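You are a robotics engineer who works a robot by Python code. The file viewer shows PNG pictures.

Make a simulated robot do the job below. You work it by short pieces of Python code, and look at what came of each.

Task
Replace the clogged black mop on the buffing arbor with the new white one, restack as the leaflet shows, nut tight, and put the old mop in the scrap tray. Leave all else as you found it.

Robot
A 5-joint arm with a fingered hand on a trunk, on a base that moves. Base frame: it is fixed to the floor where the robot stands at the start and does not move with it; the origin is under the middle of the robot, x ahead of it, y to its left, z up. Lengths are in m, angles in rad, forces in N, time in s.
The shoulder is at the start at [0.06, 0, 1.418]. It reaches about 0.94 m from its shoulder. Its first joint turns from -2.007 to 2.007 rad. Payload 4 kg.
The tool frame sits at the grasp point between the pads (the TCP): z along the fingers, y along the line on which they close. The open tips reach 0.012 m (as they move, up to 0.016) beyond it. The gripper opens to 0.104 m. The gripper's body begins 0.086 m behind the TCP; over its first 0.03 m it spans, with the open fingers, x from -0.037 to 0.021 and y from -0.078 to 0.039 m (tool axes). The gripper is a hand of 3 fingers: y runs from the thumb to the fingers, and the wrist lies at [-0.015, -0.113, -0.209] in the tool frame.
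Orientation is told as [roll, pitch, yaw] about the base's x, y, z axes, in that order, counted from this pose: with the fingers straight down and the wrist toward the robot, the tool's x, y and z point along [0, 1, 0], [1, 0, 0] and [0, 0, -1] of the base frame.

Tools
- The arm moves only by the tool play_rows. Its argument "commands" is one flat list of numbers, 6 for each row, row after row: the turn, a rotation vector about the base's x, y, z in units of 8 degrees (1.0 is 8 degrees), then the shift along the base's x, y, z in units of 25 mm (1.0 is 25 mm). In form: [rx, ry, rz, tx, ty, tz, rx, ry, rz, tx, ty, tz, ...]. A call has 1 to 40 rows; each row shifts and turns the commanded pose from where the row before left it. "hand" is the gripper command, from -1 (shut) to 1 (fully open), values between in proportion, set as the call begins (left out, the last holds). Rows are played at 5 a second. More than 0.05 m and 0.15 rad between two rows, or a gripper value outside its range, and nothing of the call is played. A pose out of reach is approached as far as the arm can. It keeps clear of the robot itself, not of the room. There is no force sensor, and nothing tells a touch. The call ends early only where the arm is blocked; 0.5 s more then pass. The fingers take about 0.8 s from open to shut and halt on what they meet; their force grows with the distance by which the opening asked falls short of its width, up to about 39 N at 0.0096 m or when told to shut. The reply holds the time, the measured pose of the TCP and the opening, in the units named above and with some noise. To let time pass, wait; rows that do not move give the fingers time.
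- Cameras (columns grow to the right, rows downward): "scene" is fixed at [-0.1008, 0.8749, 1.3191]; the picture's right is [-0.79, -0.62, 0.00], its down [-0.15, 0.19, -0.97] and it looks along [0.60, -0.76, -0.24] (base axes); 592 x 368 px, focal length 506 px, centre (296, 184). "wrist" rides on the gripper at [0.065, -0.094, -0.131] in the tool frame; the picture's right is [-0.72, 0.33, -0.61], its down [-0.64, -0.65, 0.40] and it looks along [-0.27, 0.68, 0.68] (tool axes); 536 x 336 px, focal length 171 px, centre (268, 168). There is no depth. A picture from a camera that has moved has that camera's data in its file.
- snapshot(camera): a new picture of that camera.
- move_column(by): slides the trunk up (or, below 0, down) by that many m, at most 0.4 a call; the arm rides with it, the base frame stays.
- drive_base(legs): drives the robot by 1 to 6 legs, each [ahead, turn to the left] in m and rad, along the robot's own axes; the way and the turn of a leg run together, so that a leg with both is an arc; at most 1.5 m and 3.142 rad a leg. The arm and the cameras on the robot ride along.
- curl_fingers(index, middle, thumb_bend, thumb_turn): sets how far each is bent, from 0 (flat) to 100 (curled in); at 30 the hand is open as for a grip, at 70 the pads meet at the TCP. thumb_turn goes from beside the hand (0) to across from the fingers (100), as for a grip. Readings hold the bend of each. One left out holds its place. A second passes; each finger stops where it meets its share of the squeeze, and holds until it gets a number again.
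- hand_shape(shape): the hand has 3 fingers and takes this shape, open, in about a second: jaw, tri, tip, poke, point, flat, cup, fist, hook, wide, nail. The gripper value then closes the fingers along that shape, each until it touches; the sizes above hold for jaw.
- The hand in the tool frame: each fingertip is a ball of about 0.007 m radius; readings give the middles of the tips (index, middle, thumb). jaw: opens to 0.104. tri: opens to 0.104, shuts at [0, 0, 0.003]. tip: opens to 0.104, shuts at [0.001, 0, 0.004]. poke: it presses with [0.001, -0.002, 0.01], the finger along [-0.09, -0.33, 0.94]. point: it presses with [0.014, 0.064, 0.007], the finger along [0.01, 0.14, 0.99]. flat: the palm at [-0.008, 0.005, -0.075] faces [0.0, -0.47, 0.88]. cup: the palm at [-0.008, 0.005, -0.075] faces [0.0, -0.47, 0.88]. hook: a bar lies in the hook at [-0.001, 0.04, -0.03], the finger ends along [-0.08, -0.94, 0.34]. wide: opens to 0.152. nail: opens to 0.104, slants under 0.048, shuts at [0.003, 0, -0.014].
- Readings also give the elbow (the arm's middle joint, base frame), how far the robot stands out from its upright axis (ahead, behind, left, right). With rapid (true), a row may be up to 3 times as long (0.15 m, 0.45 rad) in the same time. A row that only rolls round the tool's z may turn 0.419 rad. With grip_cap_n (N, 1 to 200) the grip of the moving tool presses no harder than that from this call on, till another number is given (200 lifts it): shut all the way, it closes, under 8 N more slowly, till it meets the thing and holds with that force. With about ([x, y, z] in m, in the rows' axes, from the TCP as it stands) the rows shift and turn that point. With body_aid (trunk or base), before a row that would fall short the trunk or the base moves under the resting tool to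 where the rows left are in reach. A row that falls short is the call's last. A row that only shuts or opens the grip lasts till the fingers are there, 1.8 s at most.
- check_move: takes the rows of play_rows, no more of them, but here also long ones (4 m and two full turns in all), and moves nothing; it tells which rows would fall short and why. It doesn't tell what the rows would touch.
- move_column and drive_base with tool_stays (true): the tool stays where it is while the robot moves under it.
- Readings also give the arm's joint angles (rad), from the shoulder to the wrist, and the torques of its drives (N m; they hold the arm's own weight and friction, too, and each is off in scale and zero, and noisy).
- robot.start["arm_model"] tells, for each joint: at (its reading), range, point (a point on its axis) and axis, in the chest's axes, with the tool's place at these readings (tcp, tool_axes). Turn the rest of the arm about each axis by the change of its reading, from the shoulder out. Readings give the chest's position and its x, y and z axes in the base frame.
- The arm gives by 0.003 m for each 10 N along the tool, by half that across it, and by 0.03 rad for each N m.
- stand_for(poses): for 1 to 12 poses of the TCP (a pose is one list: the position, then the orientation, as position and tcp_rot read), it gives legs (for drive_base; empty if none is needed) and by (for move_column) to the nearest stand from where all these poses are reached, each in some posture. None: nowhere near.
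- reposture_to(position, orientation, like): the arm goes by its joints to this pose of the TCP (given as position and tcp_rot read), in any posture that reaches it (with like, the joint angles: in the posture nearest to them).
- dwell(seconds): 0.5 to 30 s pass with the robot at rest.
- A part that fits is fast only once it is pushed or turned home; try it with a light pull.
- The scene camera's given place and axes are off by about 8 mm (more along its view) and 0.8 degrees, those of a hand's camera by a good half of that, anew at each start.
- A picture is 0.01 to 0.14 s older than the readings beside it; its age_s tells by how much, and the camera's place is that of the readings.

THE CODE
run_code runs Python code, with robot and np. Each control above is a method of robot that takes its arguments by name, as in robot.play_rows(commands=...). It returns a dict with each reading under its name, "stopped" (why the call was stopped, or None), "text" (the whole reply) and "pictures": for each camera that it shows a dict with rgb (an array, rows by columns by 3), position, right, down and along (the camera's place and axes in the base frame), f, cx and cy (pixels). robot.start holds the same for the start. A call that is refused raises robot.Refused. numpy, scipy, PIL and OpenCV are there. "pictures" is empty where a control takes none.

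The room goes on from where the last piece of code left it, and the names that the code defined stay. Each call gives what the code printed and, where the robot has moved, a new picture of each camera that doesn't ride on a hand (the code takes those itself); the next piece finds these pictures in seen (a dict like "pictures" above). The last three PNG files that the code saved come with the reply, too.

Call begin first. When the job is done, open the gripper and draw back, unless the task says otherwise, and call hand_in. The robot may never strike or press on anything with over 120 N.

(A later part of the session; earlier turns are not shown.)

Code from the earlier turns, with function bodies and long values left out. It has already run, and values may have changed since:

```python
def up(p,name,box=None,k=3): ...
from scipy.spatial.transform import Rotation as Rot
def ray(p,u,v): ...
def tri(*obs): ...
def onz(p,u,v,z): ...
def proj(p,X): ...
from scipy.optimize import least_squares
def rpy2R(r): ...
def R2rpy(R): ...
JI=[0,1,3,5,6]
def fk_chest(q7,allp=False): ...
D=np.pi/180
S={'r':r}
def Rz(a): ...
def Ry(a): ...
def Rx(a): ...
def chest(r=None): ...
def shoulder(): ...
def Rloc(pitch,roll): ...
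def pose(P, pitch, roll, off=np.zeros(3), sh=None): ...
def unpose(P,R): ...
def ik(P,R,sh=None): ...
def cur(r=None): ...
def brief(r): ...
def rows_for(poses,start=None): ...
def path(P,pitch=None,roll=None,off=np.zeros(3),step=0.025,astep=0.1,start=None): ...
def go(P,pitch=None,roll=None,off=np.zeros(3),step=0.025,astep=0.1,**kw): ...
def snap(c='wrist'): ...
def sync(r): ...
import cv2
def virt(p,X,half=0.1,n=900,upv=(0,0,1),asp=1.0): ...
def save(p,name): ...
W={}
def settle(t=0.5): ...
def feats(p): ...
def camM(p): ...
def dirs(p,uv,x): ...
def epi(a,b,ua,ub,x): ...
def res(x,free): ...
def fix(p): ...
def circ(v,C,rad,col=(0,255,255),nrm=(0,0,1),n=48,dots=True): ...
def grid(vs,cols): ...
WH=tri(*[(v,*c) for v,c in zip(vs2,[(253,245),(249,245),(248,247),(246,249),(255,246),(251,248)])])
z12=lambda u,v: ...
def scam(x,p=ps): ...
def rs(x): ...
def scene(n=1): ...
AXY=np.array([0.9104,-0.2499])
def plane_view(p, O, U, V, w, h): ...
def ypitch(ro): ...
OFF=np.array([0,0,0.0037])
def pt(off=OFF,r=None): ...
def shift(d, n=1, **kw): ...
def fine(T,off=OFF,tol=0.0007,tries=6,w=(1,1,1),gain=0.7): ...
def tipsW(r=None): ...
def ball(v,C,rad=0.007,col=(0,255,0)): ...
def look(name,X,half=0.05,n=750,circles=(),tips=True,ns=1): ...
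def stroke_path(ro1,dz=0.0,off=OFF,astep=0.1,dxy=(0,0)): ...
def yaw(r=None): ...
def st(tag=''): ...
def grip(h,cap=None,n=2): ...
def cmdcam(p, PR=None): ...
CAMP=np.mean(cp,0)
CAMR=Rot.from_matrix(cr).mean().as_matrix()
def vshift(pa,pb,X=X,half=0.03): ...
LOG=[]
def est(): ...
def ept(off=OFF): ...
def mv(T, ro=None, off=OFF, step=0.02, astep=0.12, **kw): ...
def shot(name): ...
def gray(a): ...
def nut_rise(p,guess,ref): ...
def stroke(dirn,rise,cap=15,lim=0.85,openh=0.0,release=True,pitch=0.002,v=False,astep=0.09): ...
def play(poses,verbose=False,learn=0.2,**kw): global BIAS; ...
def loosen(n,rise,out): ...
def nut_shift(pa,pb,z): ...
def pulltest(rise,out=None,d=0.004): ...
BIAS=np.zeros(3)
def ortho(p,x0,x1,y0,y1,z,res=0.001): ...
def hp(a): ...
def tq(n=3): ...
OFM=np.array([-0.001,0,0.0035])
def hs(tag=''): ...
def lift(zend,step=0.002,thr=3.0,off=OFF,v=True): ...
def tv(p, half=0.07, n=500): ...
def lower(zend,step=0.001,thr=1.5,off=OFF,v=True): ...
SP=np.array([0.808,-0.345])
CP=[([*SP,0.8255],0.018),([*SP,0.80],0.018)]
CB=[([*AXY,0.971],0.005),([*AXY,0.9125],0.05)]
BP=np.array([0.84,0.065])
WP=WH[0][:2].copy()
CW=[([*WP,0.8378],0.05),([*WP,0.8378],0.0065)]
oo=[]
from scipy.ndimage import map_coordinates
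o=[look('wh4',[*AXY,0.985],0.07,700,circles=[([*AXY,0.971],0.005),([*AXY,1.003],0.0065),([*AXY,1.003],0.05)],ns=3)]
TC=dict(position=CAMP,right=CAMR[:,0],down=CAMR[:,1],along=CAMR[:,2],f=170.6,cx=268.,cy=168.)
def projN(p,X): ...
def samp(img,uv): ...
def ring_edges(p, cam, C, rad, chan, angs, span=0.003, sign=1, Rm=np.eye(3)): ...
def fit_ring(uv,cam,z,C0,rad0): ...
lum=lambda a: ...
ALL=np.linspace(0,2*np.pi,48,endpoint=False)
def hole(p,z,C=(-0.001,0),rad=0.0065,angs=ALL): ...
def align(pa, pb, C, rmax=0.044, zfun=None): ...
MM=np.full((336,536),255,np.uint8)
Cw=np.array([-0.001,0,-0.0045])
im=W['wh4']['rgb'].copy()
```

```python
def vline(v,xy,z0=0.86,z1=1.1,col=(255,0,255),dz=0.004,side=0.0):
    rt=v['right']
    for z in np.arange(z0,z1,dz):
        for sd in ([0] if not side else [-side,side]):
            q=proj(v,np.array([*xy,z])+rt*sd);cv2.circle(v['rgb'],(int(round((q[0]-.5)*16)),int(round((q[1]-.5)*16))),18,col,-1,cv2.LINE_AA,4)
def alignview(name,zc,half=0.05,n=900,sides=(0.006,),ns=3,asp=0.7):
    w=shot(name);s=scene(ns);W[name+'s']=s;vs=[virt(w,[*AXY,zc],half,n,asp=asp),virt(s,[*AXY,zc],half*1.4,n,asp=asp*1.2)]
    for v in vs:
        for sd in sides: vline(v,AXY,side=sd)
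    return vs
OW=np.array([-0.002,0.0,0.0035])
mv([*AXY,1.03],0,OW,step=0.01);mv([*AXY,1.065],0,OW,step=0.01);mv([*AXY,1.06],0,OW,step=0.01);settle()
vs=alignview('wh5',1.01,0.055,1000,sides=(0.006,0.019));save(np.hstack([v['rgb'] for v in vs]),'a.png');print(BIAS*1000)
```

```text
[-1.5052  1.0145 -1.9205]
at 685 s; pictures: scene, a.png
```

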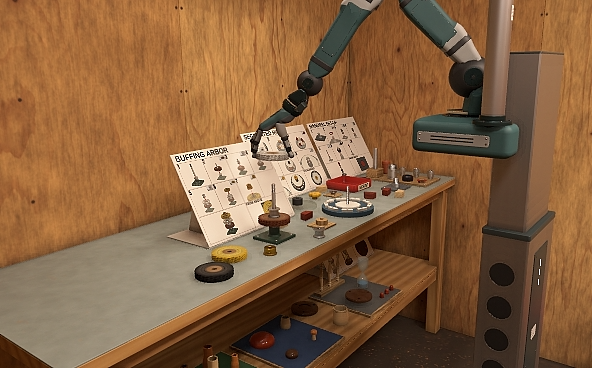

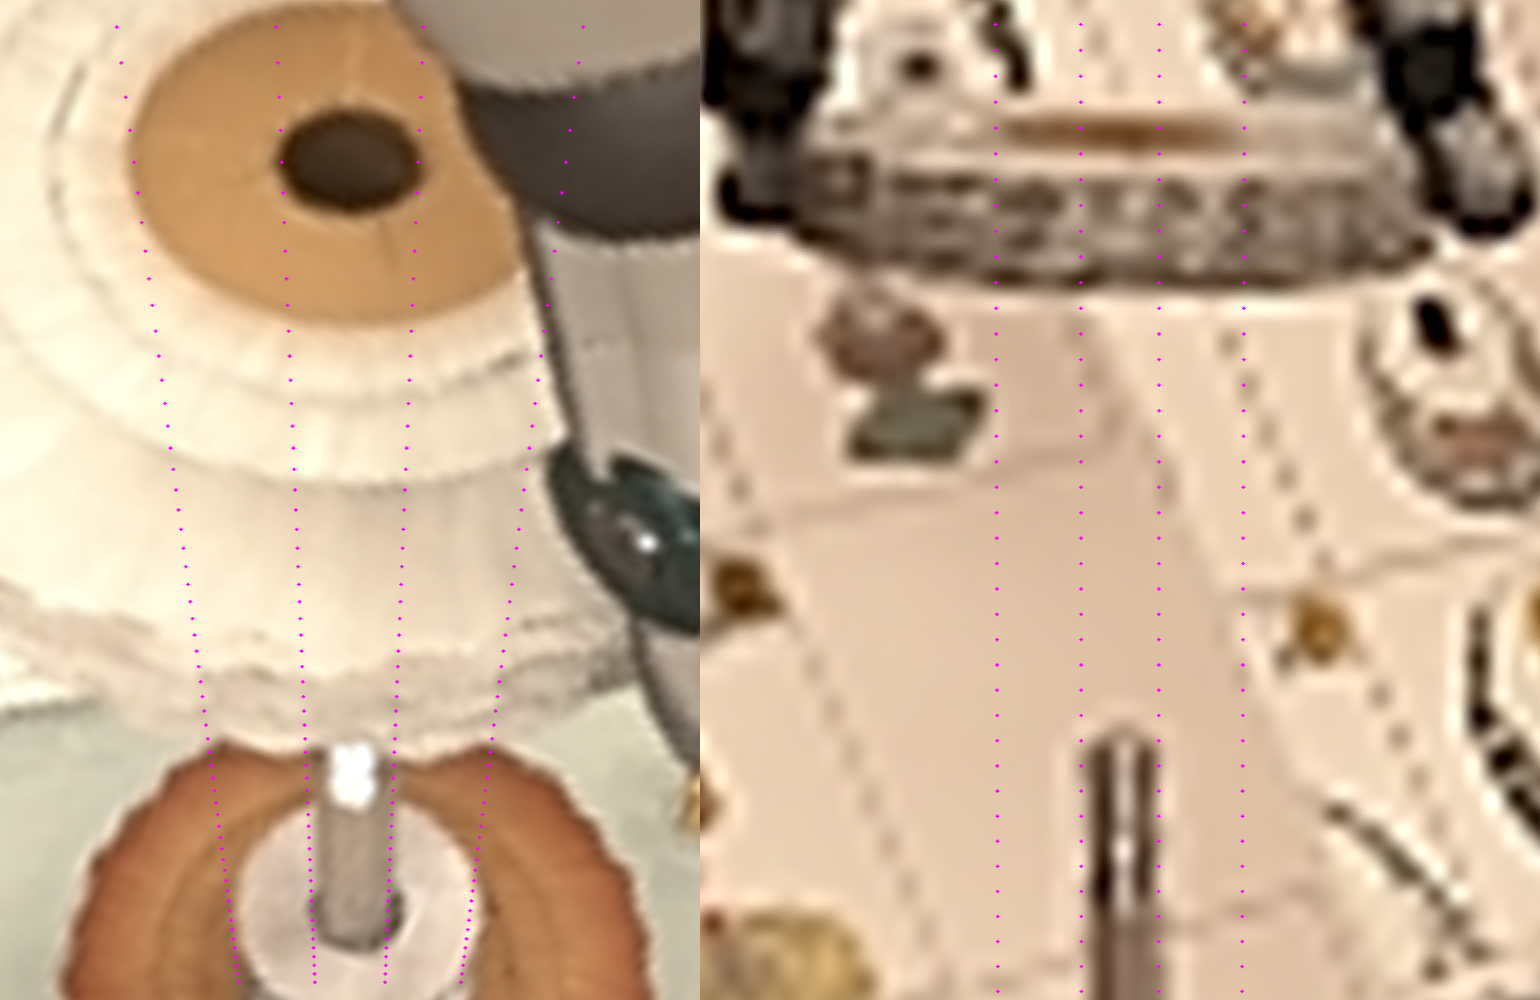

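```python
TXY=AXY+[0.0004,-0.0005]
for z in (1.03,1.01,1.0,0.995,0.99,0.986): mv([*TXY,z],0,OW,step=0.01);print(LOG[-1][2]*1000)
settle();vs=alignview('wh6',0.975,0.055,800,sides=(0.006,0.019))
print(lower(0.970,0.001,thr=0.9,off=OW));settle()
vs2_=alignview('wh7',0.975,0.055,800,sides=(0.006,0.019))
save(np.vstack([np.hstack([v['rgb'] for v in vv]) for vv in (vs,vs2_)]),'a.png');print(BIAS*1000)
```

```text
[-1.5773  2.0427 -1.0205]
[-1.7926  1.2479 -1.1405]
[-0.8472  0.9535 -1.2205]
[-2.0014 -0.3007 -0.8405]
[-1.5151  1.2053 -0.8005]
[-2.5095  1.171  -2.1805]
   z 0.9848 read 0.9854 [  1.0933 -16.35    -5.29    -0.7567   0.06  ]
   z 0.9838 read 0.9842 [  1.1733 -16.9167  -5.1733  -0.73     0.0433]
   z 0.9828 read 0.9835 [  1.2367 -16.89    -5.0267  -0.7333   0.04  ]
   z 0.9818 read 0.9826 [  1.25   -16.8833  -5.13    -0.7133   0.0467]
   z 0.9808 read 0.9809 [  1.0867 -17.1333  -5.11    -0.7267   0.0433]
   z 0.9798 read 0.9803 [  1.4033 -16.7967  -4.89    -0.7      0.0467]
   z 0.9788 read 0.9786 [  1.17   -16.7833  -5.02    -0.6867   0.05  ]
   z 0.9778 read 0.9780 [  1.1333 -16.3867  -5.05    -0.68     0.0533]
   z 0.9768 read 0.9754 [  1.0833 -16.62    -5.0967  -0.7033   0.0633]
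   z 0.9758 read 0.9764 [  1.1667 -16.61    -5.2933  -0.77     0.0633]
   z 0.9748 read 0.9744 [  0.98   -16.8867  -5.04    -0.74     0.0533]
   z 0.9738 read 0.9741 [  1.3    -16.7367  -4.4533  -0.5267   0.0367]
   z 0.9728 read 0.9727 [  1.08   -16.92    -4.8     -0.6433   0.0467]
   z 0.9718 read 0.9724 [  0.51   -16.4333  -4.3767  -0.48     0.0667]
   z 0.9708 read 0.9704 [  0.7333 -15.9233  -3.6167  -0.1833   0.0333]
(np.float64(0.97082), True)
[-1.732   0.9882 -1.4605]
at 707 s; pictures: scene, a.png
```

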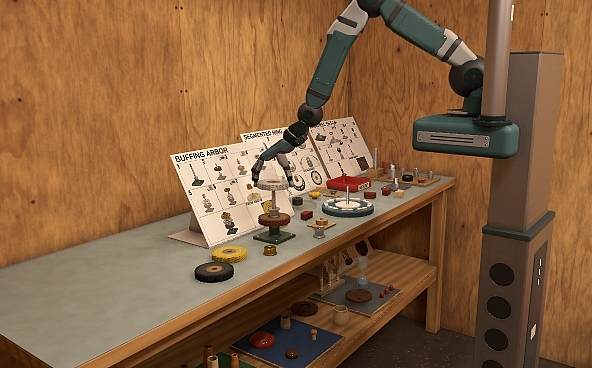

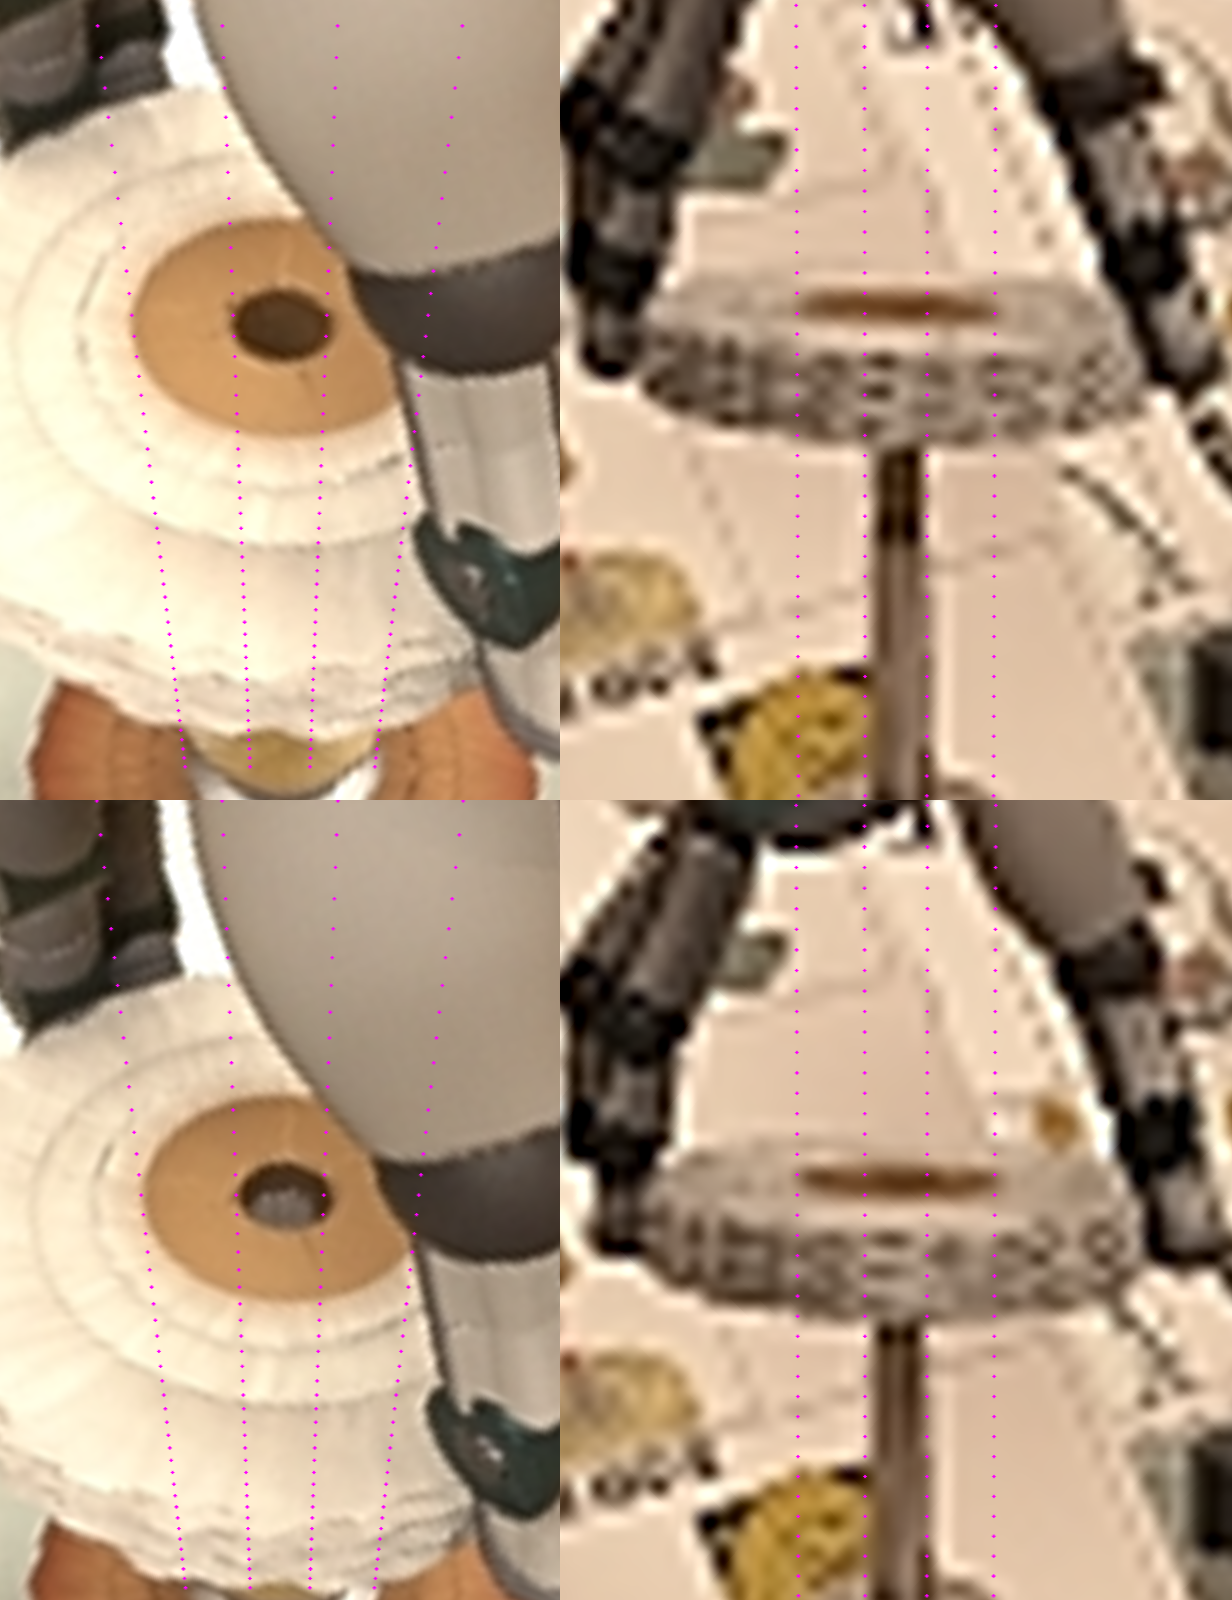

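```python
def jac(off=OFF):
    q=ik(*S['cmd']);P,R=fk_chest(q);p0=P+R@off;J=[]
    for i in JI:
        q2=q.copy();q2[i]+=1e-5;P2,R2=fk_chest(q2);J.append(np.r_[(P2+R2@off-p0)/1e-5,Rot.from_matrix(R2@R.T).as_rotvec()/1e-5])
    J=np.array(J);h=Rz(chest()[1]);return np.c_[J[:,:3]@h.T,J[:,3:]@h.T]
SIG=np.array([0.15,0.25,0.15,0.06,0.03])
def force(t,b,off=OFF):
    J=jac(off);A=np.vstack([-J/SIG[:,None],np.c_[np.zeros((3,3)),np.eye(3)/0.03]]);x=np.linalg.lstsq(A,np.r_[(t-b)/SIG,0,0,0],rcond=None)[0];return x[:3]
B0=np.array([1.2,-16.85,-5.05,-0.715,0.045])
print(force(np.array([0.73,-15.92,-3.62,-0.18,0.033]),B0,OW),force(tq(4),B0,OW))
# free-air torques along the spindle line, from the earlier open-hand runs
def base_t(z): return np.array([1.25,np.interp(z,[0.905,0.95,0.99],[-17.7,-17.2,-16.75]),np.interp(z,[0.905,0.95,0.99],[-4.1,-4.65,-5.2]),-0.70,0.035])
def slide(zend,off,step=0.003,fz=5.0,k=0.00012):
    p=ept(off);xy=p[:2].copy();z=p[2]
    while z>zend+1e-6:
        z=max(zend,z-step);mv([*xy,z],off=off,learn=0);F=force(tq(),base_t(z),off)
        print('   z %.4f xy'%z,(xy-AXY)*1000,'F',F.round(1))
        if F[2]>fz: return z,True
        xy+=np.clip(np.where(np.abs(F[:2])>0.6,F[:2],0)*k,-0.0004,0.0004)
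    return z,False
print(slide(0.915,OW));settle()
o=look('wh8',[*AXY,0.93],0.07,600,circles=CB);save(grid(o,2),'a.png')
```

```text
[2.5543 0.4822 0.2691] [2.7094 0.4277 0.2971]
   z 0.9678 xy [ 0.2056 -0.4543] F [ 1.1 -0.2 -0.4]
   z 0.9648 xy [ 0.3347 -0.4543] F [ 0.4 -0.3 -0.4]
   z 0.9618 xy [ 0.3347 -0.4543] F [-0.1 -0.3  0.2]
   z 0.9588 xy [ 0.3347 -0.4543] F [ 0.4  0.3 -1.1]
   z 0.9558 xy [ 0.3347 -0.4543] F [ 0.6  0.5 -0.2]
   z 0.9528 xy [ 0.3347 -0.4543] F [-0.4 -0.1  0.3]
   z 0.9498 xy [ 0.3347 -0.4543] F [ 0.1 -0.2  0.1]
   z 0.9468 xy [ 0.3347 -0.4543] F [0.8 0.5 0.6]
   z 0.9438 xy [ 0.4297 -0.4543] F [ 0.5  0.4 -0.8]
   z 0.9408 xy [ 0.4297 -0.4543] F [1.4 1.4 0.4]
   z 0.9378 xy [ 0.6037 -0.2838] F [0.1 0.2 0.1]
   z 0.9348 xy [ 0.6037 -0.2838] F [ 1.1  2.5 -0.1]
   z 0.9318 xy [0.7327 0.0128] F [ 0.6  0.4 -0.9]
   z 0.9288 xy [0.8079 0.0128] F [-0.2 -0.2 -0.2]
   z 0.9258 xy [0.8079 0.0128] F [-0.1 -0.5 -0.1]
   z 0.9228 xy [0.8079 0.0128] F [-0.2 -0.7 -0.4]
   z 0.9198 xy [ 0.8079 -0.0748] F [ 0.  -0.5 -0.5]
   z 0.9168 xy [ 0.8079 -0.0748] F [-0.5  0.1 -0.2]
   z 0.9150 xy [ 0.8079 -0.0748] F [-0.5 -0.1 -0.2]
(0.915, False)
at 731 s; pictures: scene, a.png
```

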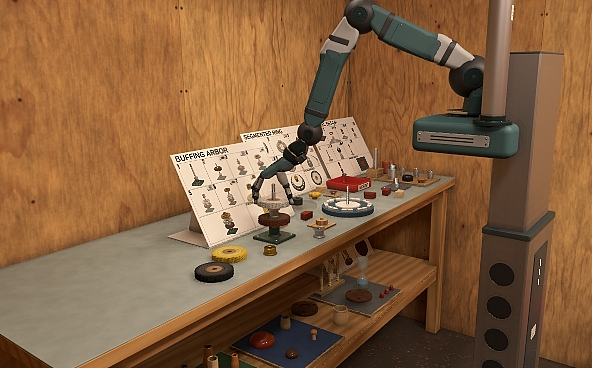

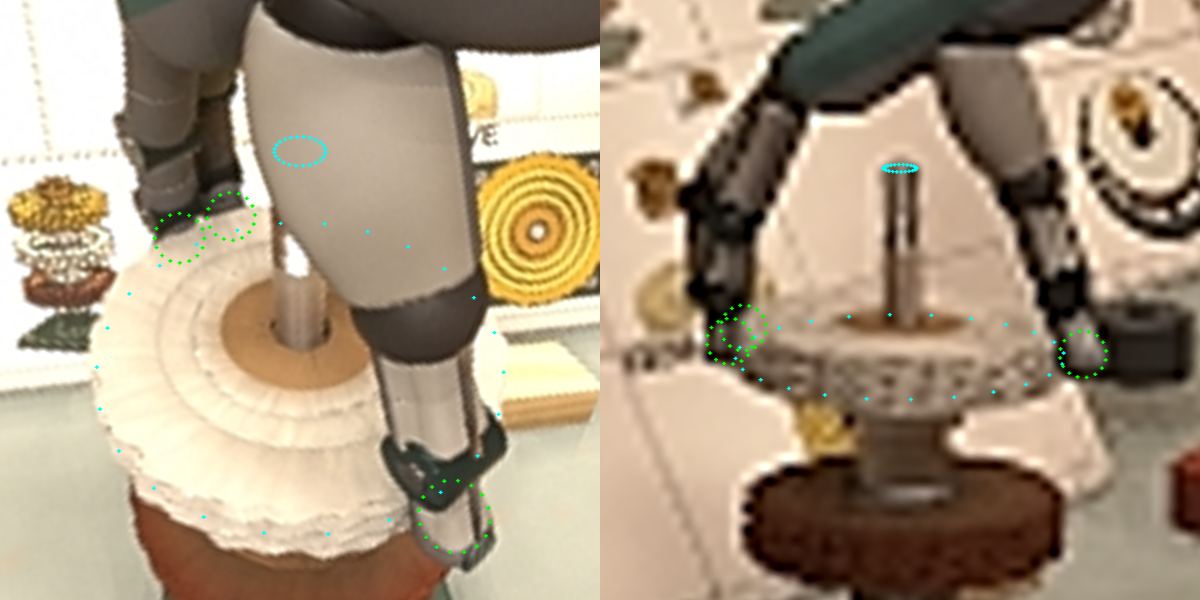

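```python
z,hit=slide(0.901,OW,step=0.001,fz=3.0);print(z,hit)
if hit:
    grip(0.62,None,3);settle();o=[look('wh9',[*AXY,0.92],0.07,600,circles=CB)]
    mv([*ept(OW)[:2],0.99],0,OW,step=0.012);mv([*AXY,1.03],0,OW);settle();o.append(look('wh10',[*AXY,0.92],0.07,600,circles=CB,ns=2))
    save(np.hstack([grid(v,1) for v in o]),'a.png')
```

```text
z 0.9140 xy [ 0.8079 -0.0748] F [-0.2 -0.1 -0.4]
   z 0.9130 xy [ 0.8079 -0.0748] F [-0.1 -0.1 -0.3]
   z 0.9120 xy [ 0.8079 -0.0748] F [ 0.2  0.1 -0.5]
   z 0.9110 xy [ 0.8079 -0.0748] F [ 0.4  0.2 -1.4]
   z 0.9100 xy [ 0.8079 -0.0748] F [ 0.   0.  -0.7]
   z 0.9090 xy [ 0.8079 -0.0748] F [-0.3 -0.3  0.1]
   z 0.9080 xy [ 0.8079 -0.0748] F [ 0.  -0.3 -0.7]
   z 0.9070 xy [ 0.8079 -0.0748] F [-0.1  0.4 -0.6]
   z 0.9060 xy [ 0.8079 -0.0748] F [-0.2 -0.5 -0.4]
   z 0.9050 xy [ 0.8079 -0.0748] F [ 0.  -0.1  0.3]
   z 0.9040 xy [ 0.8079 -0.0748] F [0.6 1.3 3.1]
0.904 True
at 749 s; pictures: scene, a.png
```

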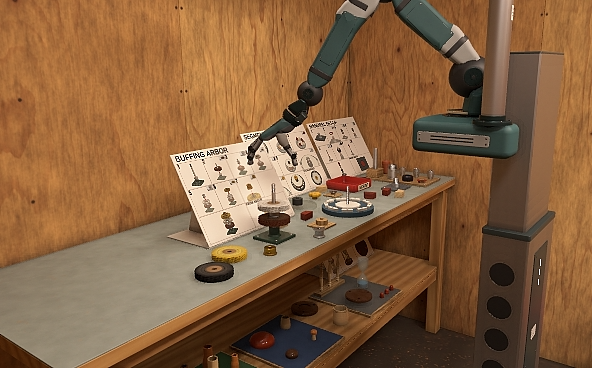

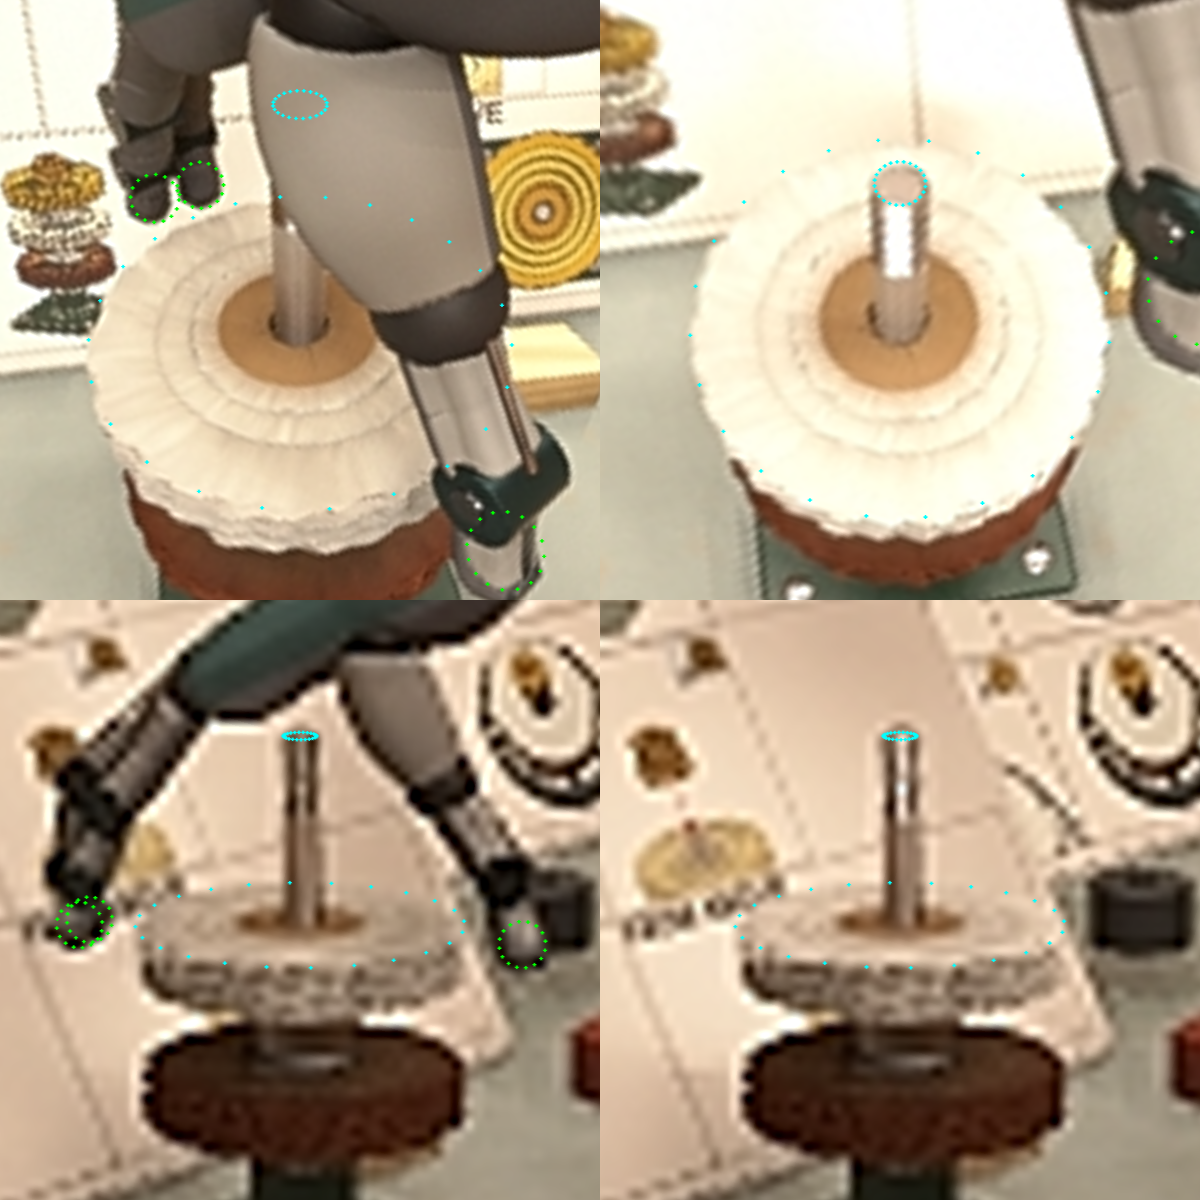

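```python
S['r']=robot.hand_shape(shape='tri');grip(0.1,None,2)
mv([*SP,1.03],0,step=0.025);mv([*SP,0.87],0,step=0.025);mv([*SP,0.85],0,step=0.01);mv([*SP,0.83],0,step=0.01);mv([*SP,0.8135],0,step=0.005);settle()
o=[look('s9',[*SP,0.815],0.045,500,circles=CP)]
grip(-1,10,4);hs('grip');settle();o.append(look('s10',[*SP,0.815],0.045,500,circles=CP))
mv([*SP,0.835],0,step=0.005);settle();o.append(look('s11',[*SP,0.835],0.045,500,circles=[([*SP,0.8255+0.0215],0.018),([*SP,0.80+0.0215],0.018)]));hs('up')
save(np.hstack([grid(v,1) for v in o]),'a.png');print(BIAS*1000)
```

```text
grip w 0.0002 tips [[9.0, 2.9, 3.4], [-9.3, 2.0, 2.9], [0.8, -4.5, 2.9]] tq [  1.3867 -15.46    -0.8333  -0.66     0.0333]
up w 0.0002 tips [[9.0, 2.9, 3.4], [-9.5, 1.2, 3.3], [0.8, -4.5, 2.9]] tq [  1.43   -15.3033  -1.0733  -0.6167   0.0233]
[-1.6821  1.1947 -1.5005]
at 765 s; pictures: scene, a.png
```

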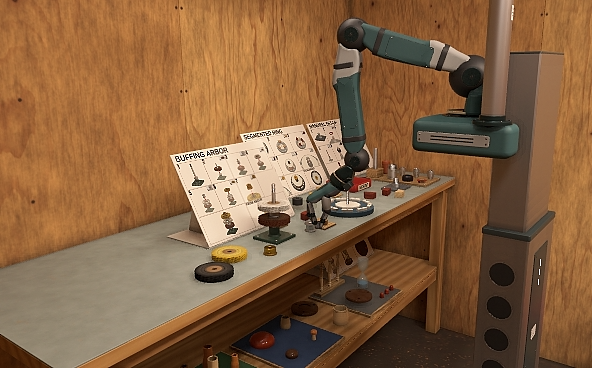

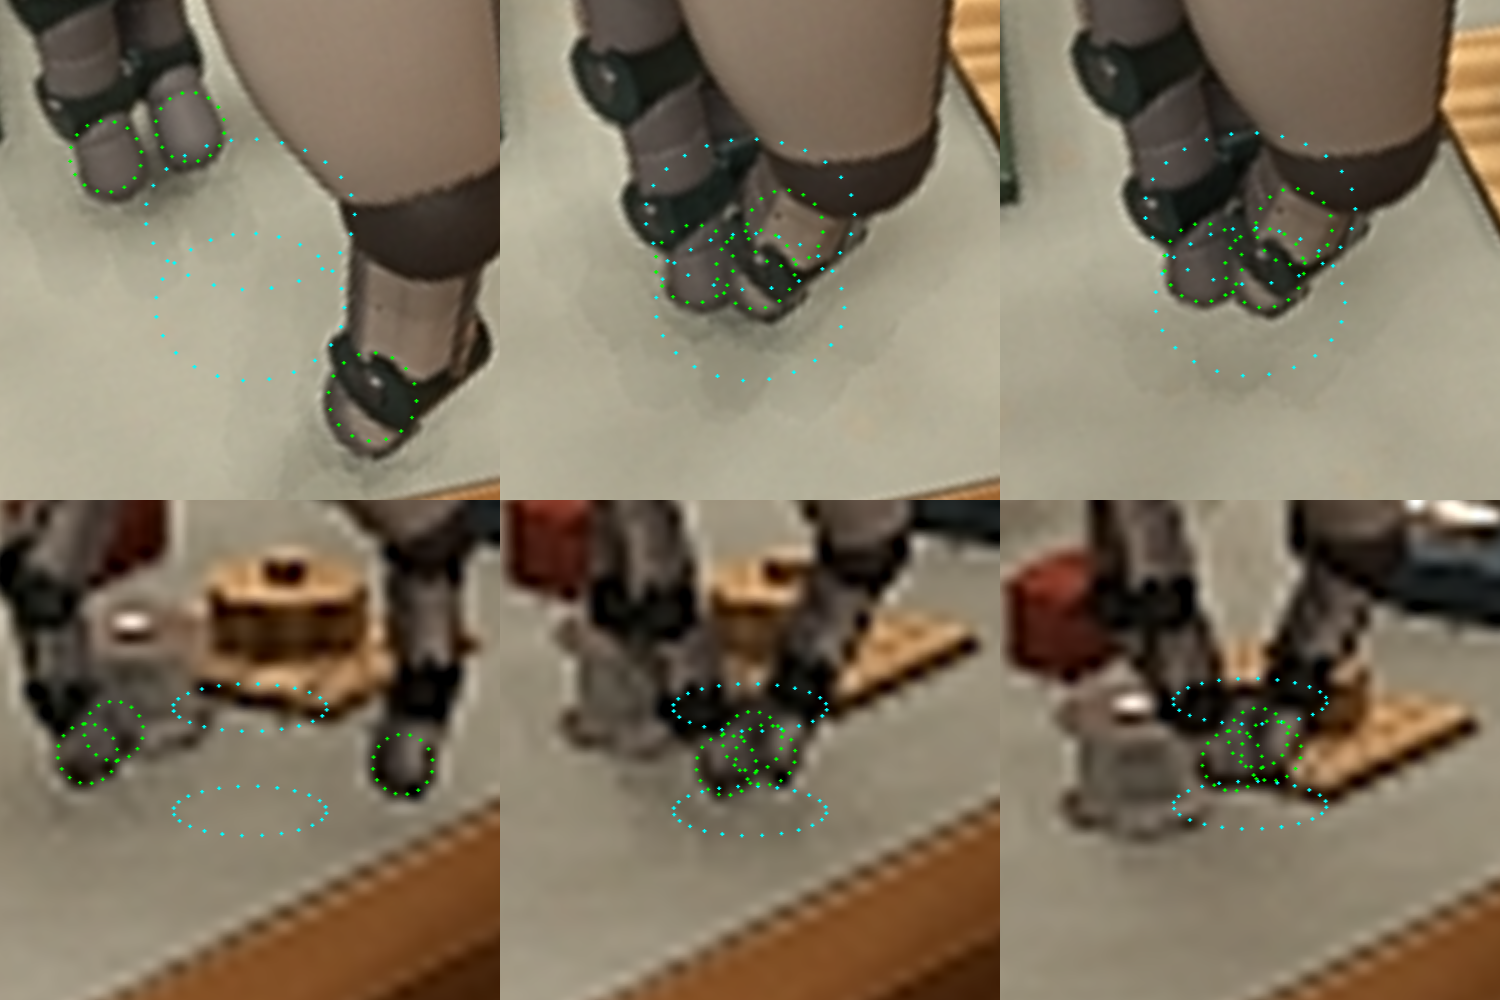

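```python
mv([*SP,0.90],0,step=0.012);grip(0.1,None,2);settle()
o=look('s12',[0.84,-0.36,0.815],0.09,700,circles=CP)
save(grid(o,2),'a.png')
vs=[]
for n in ['s8s','b1s','b6s','wh0s','wh3s','wh4s','wh8s','wh10s','s9s','s10s','s11s','s12s']:
    v=virt(W[n],[0.83,-0.355,0.815],0.07,400)
    for C_,r_ in CP: circ(v,C_,r_,n=16)
    cv2.putText(v['rgb'],n,(5,25),0,0.8,(255,255,0),2);vs.append(v)
save(grid(vs,4),'b.png')
for l in LOG[-8:]: print(l[0],l[2]*1000)
```

```text
[ 0.9114 -0.2493  1.0349] [-1.0988  0.0778 -0.4005]
[ 0.8098 -0.3459  1.0349] [-2.3621  1.0347 -1.0005]
[ 0.8099 -0.346   0.8749] [-0.9821  0.8547 -1.5605]
[ 0.8097 -0.3459  0.8549] [-2.0021  1.3347 -1.9405]
[ 0.8098 -0.346   0.8351] [-1.0621  1.6147 -2.0805]
[ 0.8096 -0.3461  0.8187] [-1.6221  2.0347 -1.3205]
[ 0.8096 -0.3463  0.8402] [-1.9221  0.7147 -1.5805]
[ 0.8097 -0.3462  0.9052] [-0.5821  1.6947 -1.2005]
at 768 s; pictures: scene, a.png, b.png
```

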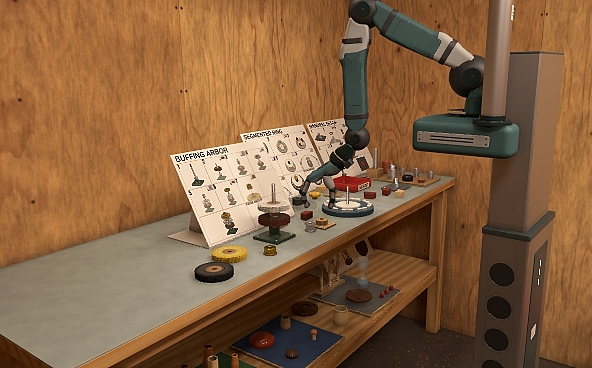

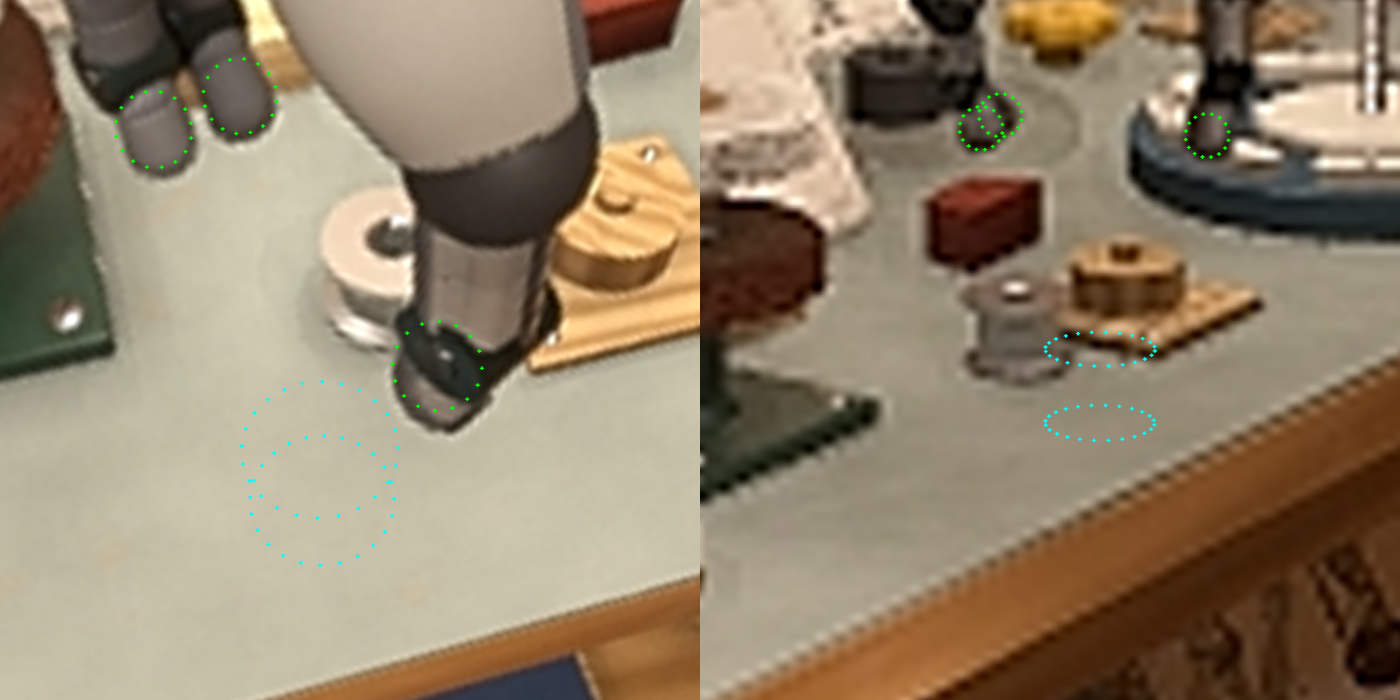

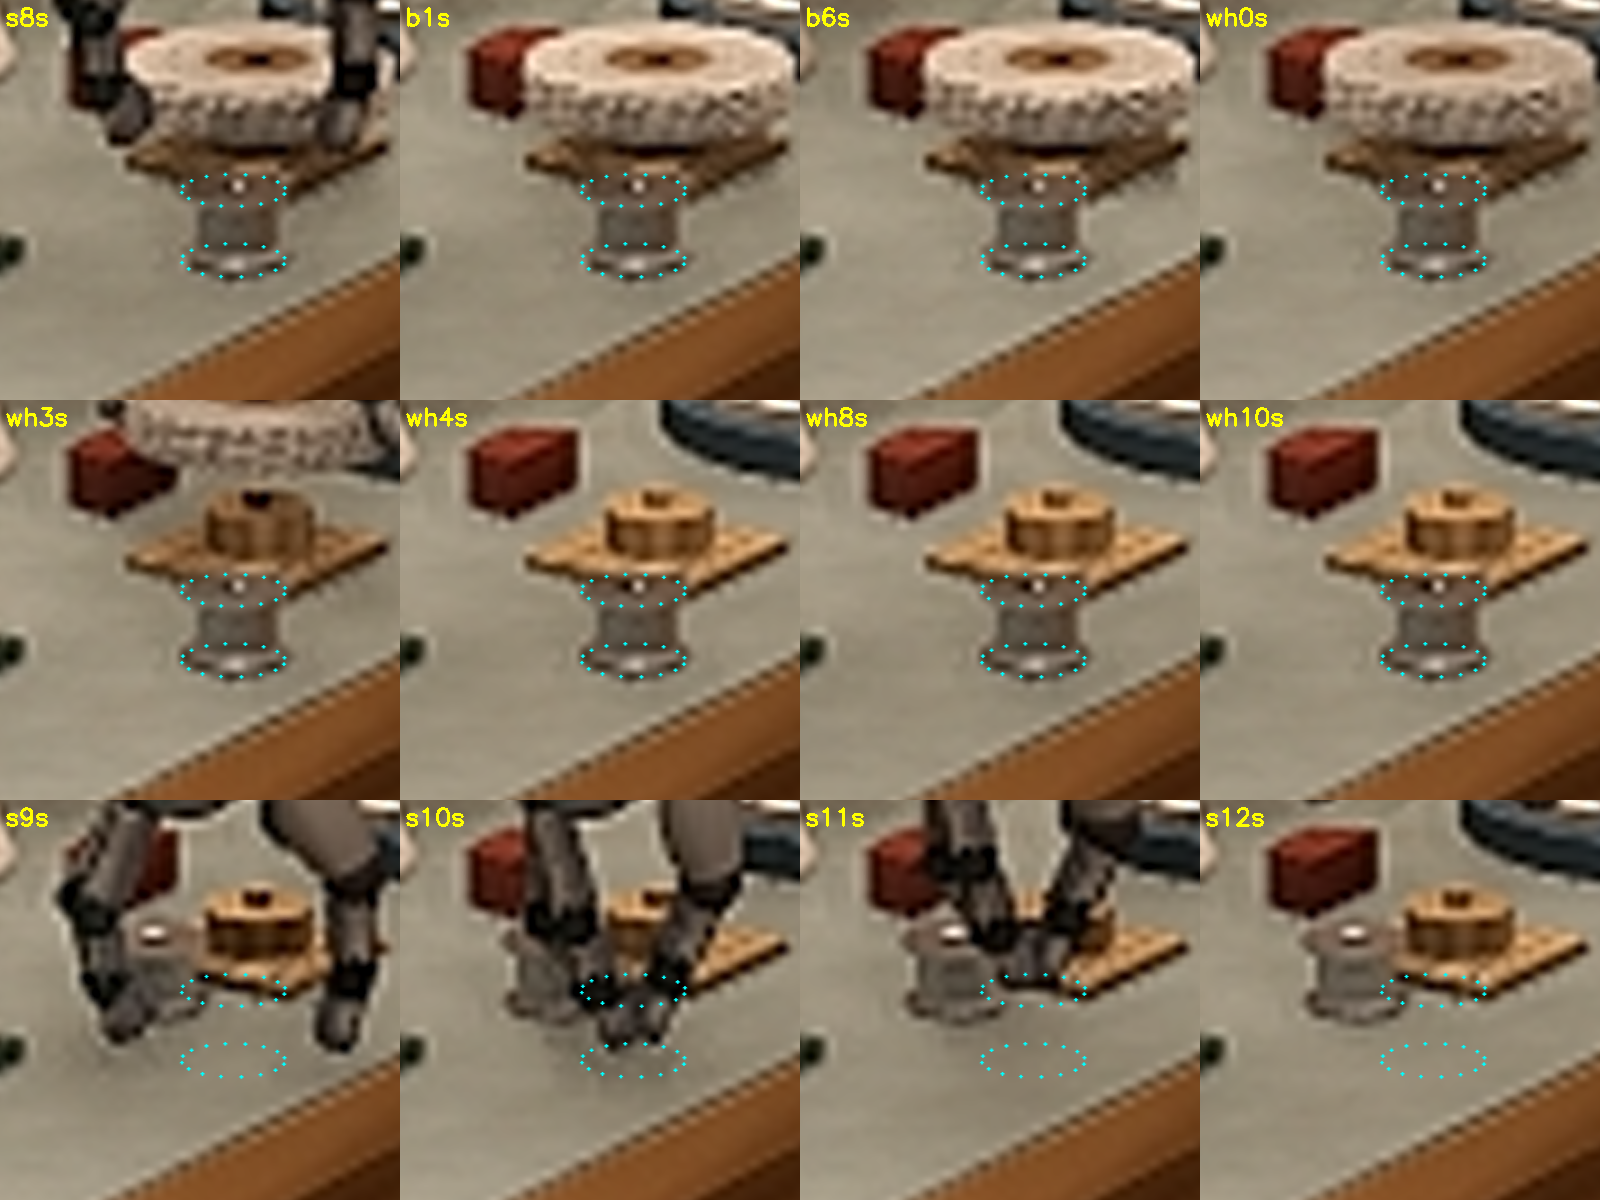

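```python
P2=tri((o[0],395,238),(o[1],313,292));print(P2,onz(o[0],395,238,0.8255),onz(o[1],313,292,0.8255))
SP2=onz(o[0],393,240,0.8255)[:2]
mv([*SP2,0.90],0,step=0.015);mv([*SP2,0.87],0,step=0.01);mv([*SP2,0.86],0,step=0.01);settle()
CP=[([*SP2,0.8255],0.018),([*SP2,0.80],0.018)]
o=look('s13',[*SP2,0.825],0.075,800,circles=CP);save(grid(o,2),'a.png');print(SP2,tipsW())
```

```text
(array([ 0.868 , -0.3783,  0.8246]), [0.0016417826137279997, 0.0016417826137278039]) [ 0.8652 -0.3784  0.8255] [ 0.8691 -0.3775  0.8255]
[ 0.8647 -0.3777] [array([ 0.8977, -0.3587,  0.8586]), array([ 0.9012, -0.3765,  0.8583]), array([ 0.8302, -0.3874,  0.8592])]
at 772 s; pictures: scene, a.png
```

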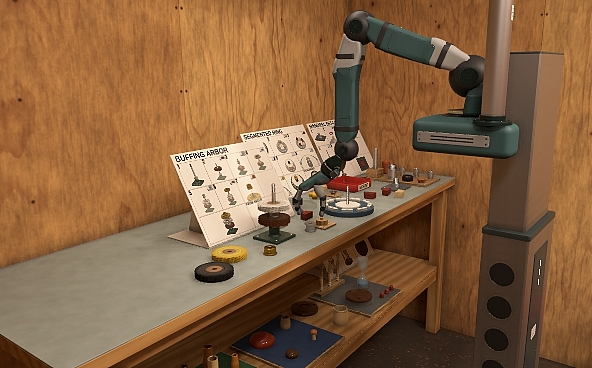

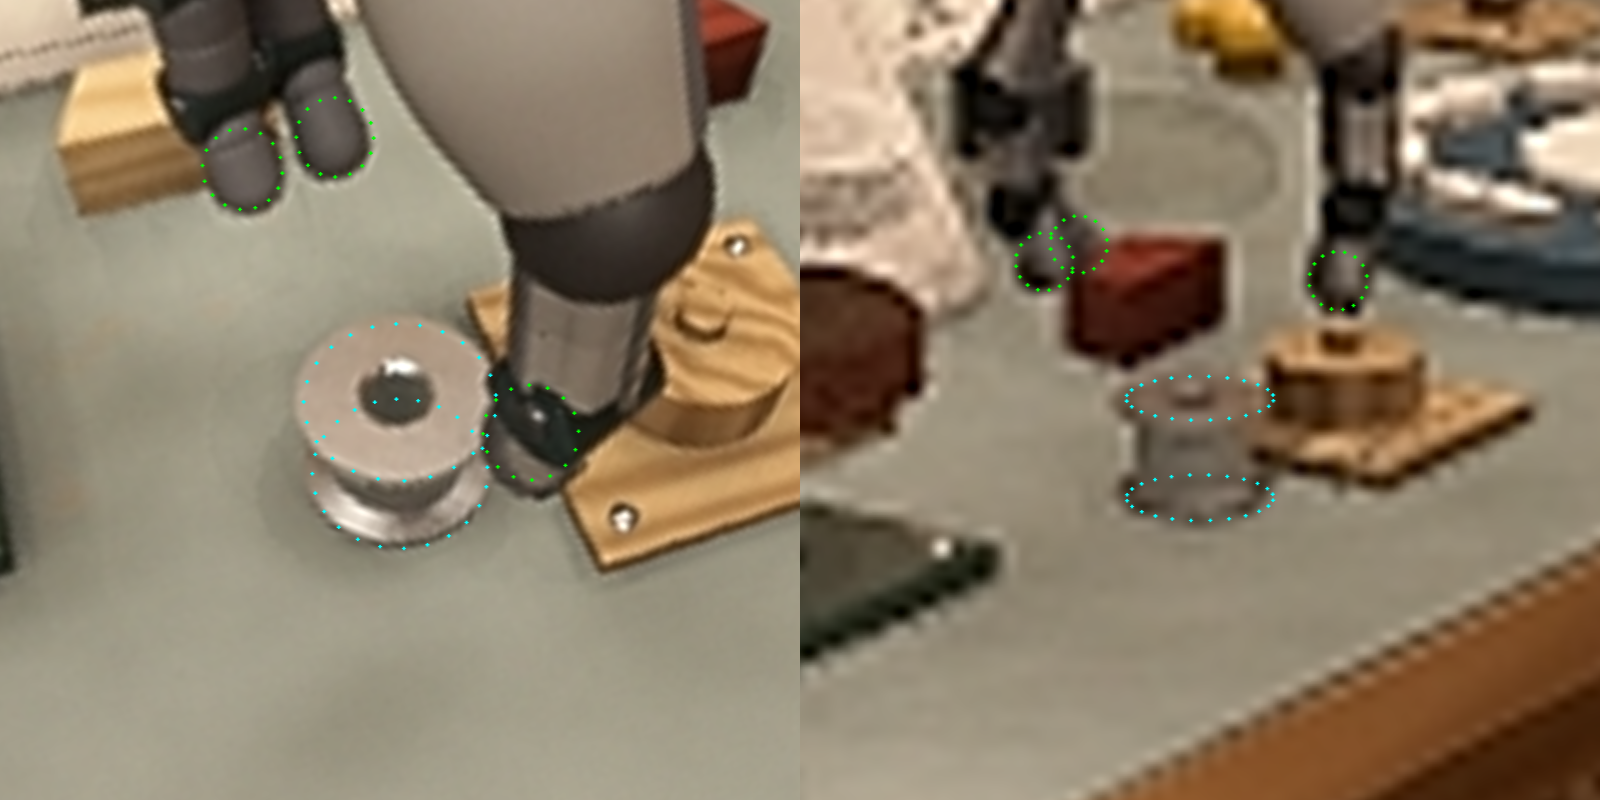

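```python
SP2=SP2+[0.0009,0.0005];CP=[([*SP2,0.8255],0.0185),([*SP2,0.80],0.0185)]
mv([*SP2,0.835],0,step=0.008);mv([*SP2,0.8135],0,step=0.005);settle()
o=[look('s14',[*SP2,0.815],0.045,500,circles=CP)]
print(hole(W['s14'],0.0037-0.012,(0,0),0.007))
save(grid(o[0],2),'a.png')
```

```text
(array([ 1.0564, -1.9413,  6.5373]), np.float64(0.68))
at 775 s; pictures: scene, a.png
```

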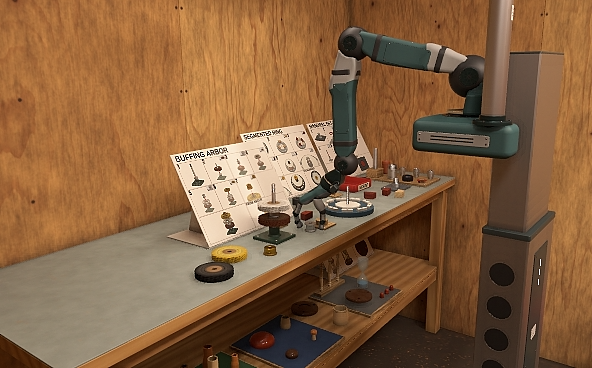

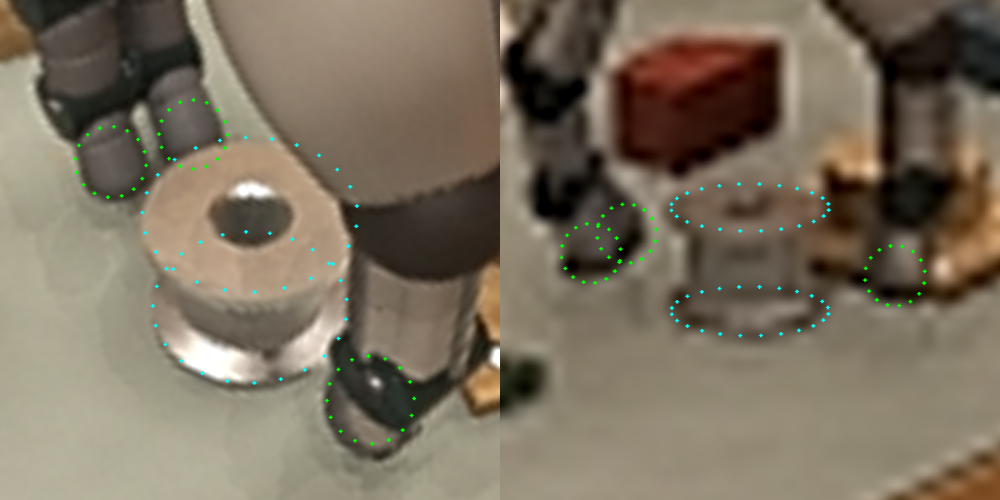

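```python
grip(-1,8,4);hs('grip');settle();shot('s15')
assert S['r']['grip_width']>0.015
mv([*SP2,0.835],0,step=0.005);settle();shot('s16');hs('up')
mv([*SP2,1.01],0,step=0.02);mv([*AXY,1.01],0,step=0.02)
for z in (1.03,1.02,1.015,1.01): mv([*AXY,z],0,step=0.01)
settle();vs=alignview('s17',0.985,0.05,1000,sides=(0.006,0.0185));save(np.hstack([v['rgb'] for v in vs]),'a.png');print(BIAS*1000)
save(grid([tv(W[n],0.035,450) for n in ('s14','s15','s16','s17','s3','s4','s5','s7')],4),'b.png')
```

```text
grip w 0.0236 tips [[7.6, 16.6, 3.7], [-8.7, 17.2, 3.8], [0.0, -19.6, 2.7]] tq [  1.4033 -16.85    -1.8867  -0.68     0.0433]
up w 0.0236 tips [[7.6, 16.6, 3.7], [-8.7, 17.2, 3.8], [0.0, -19.6, 2.7]] tq [  1.2367 -16.4467  -1.9     -0.6967   0.0433]
[-1.3752  1.7414 -2.3205]
at 789 s; pictures: scene, a.png, b.png
```

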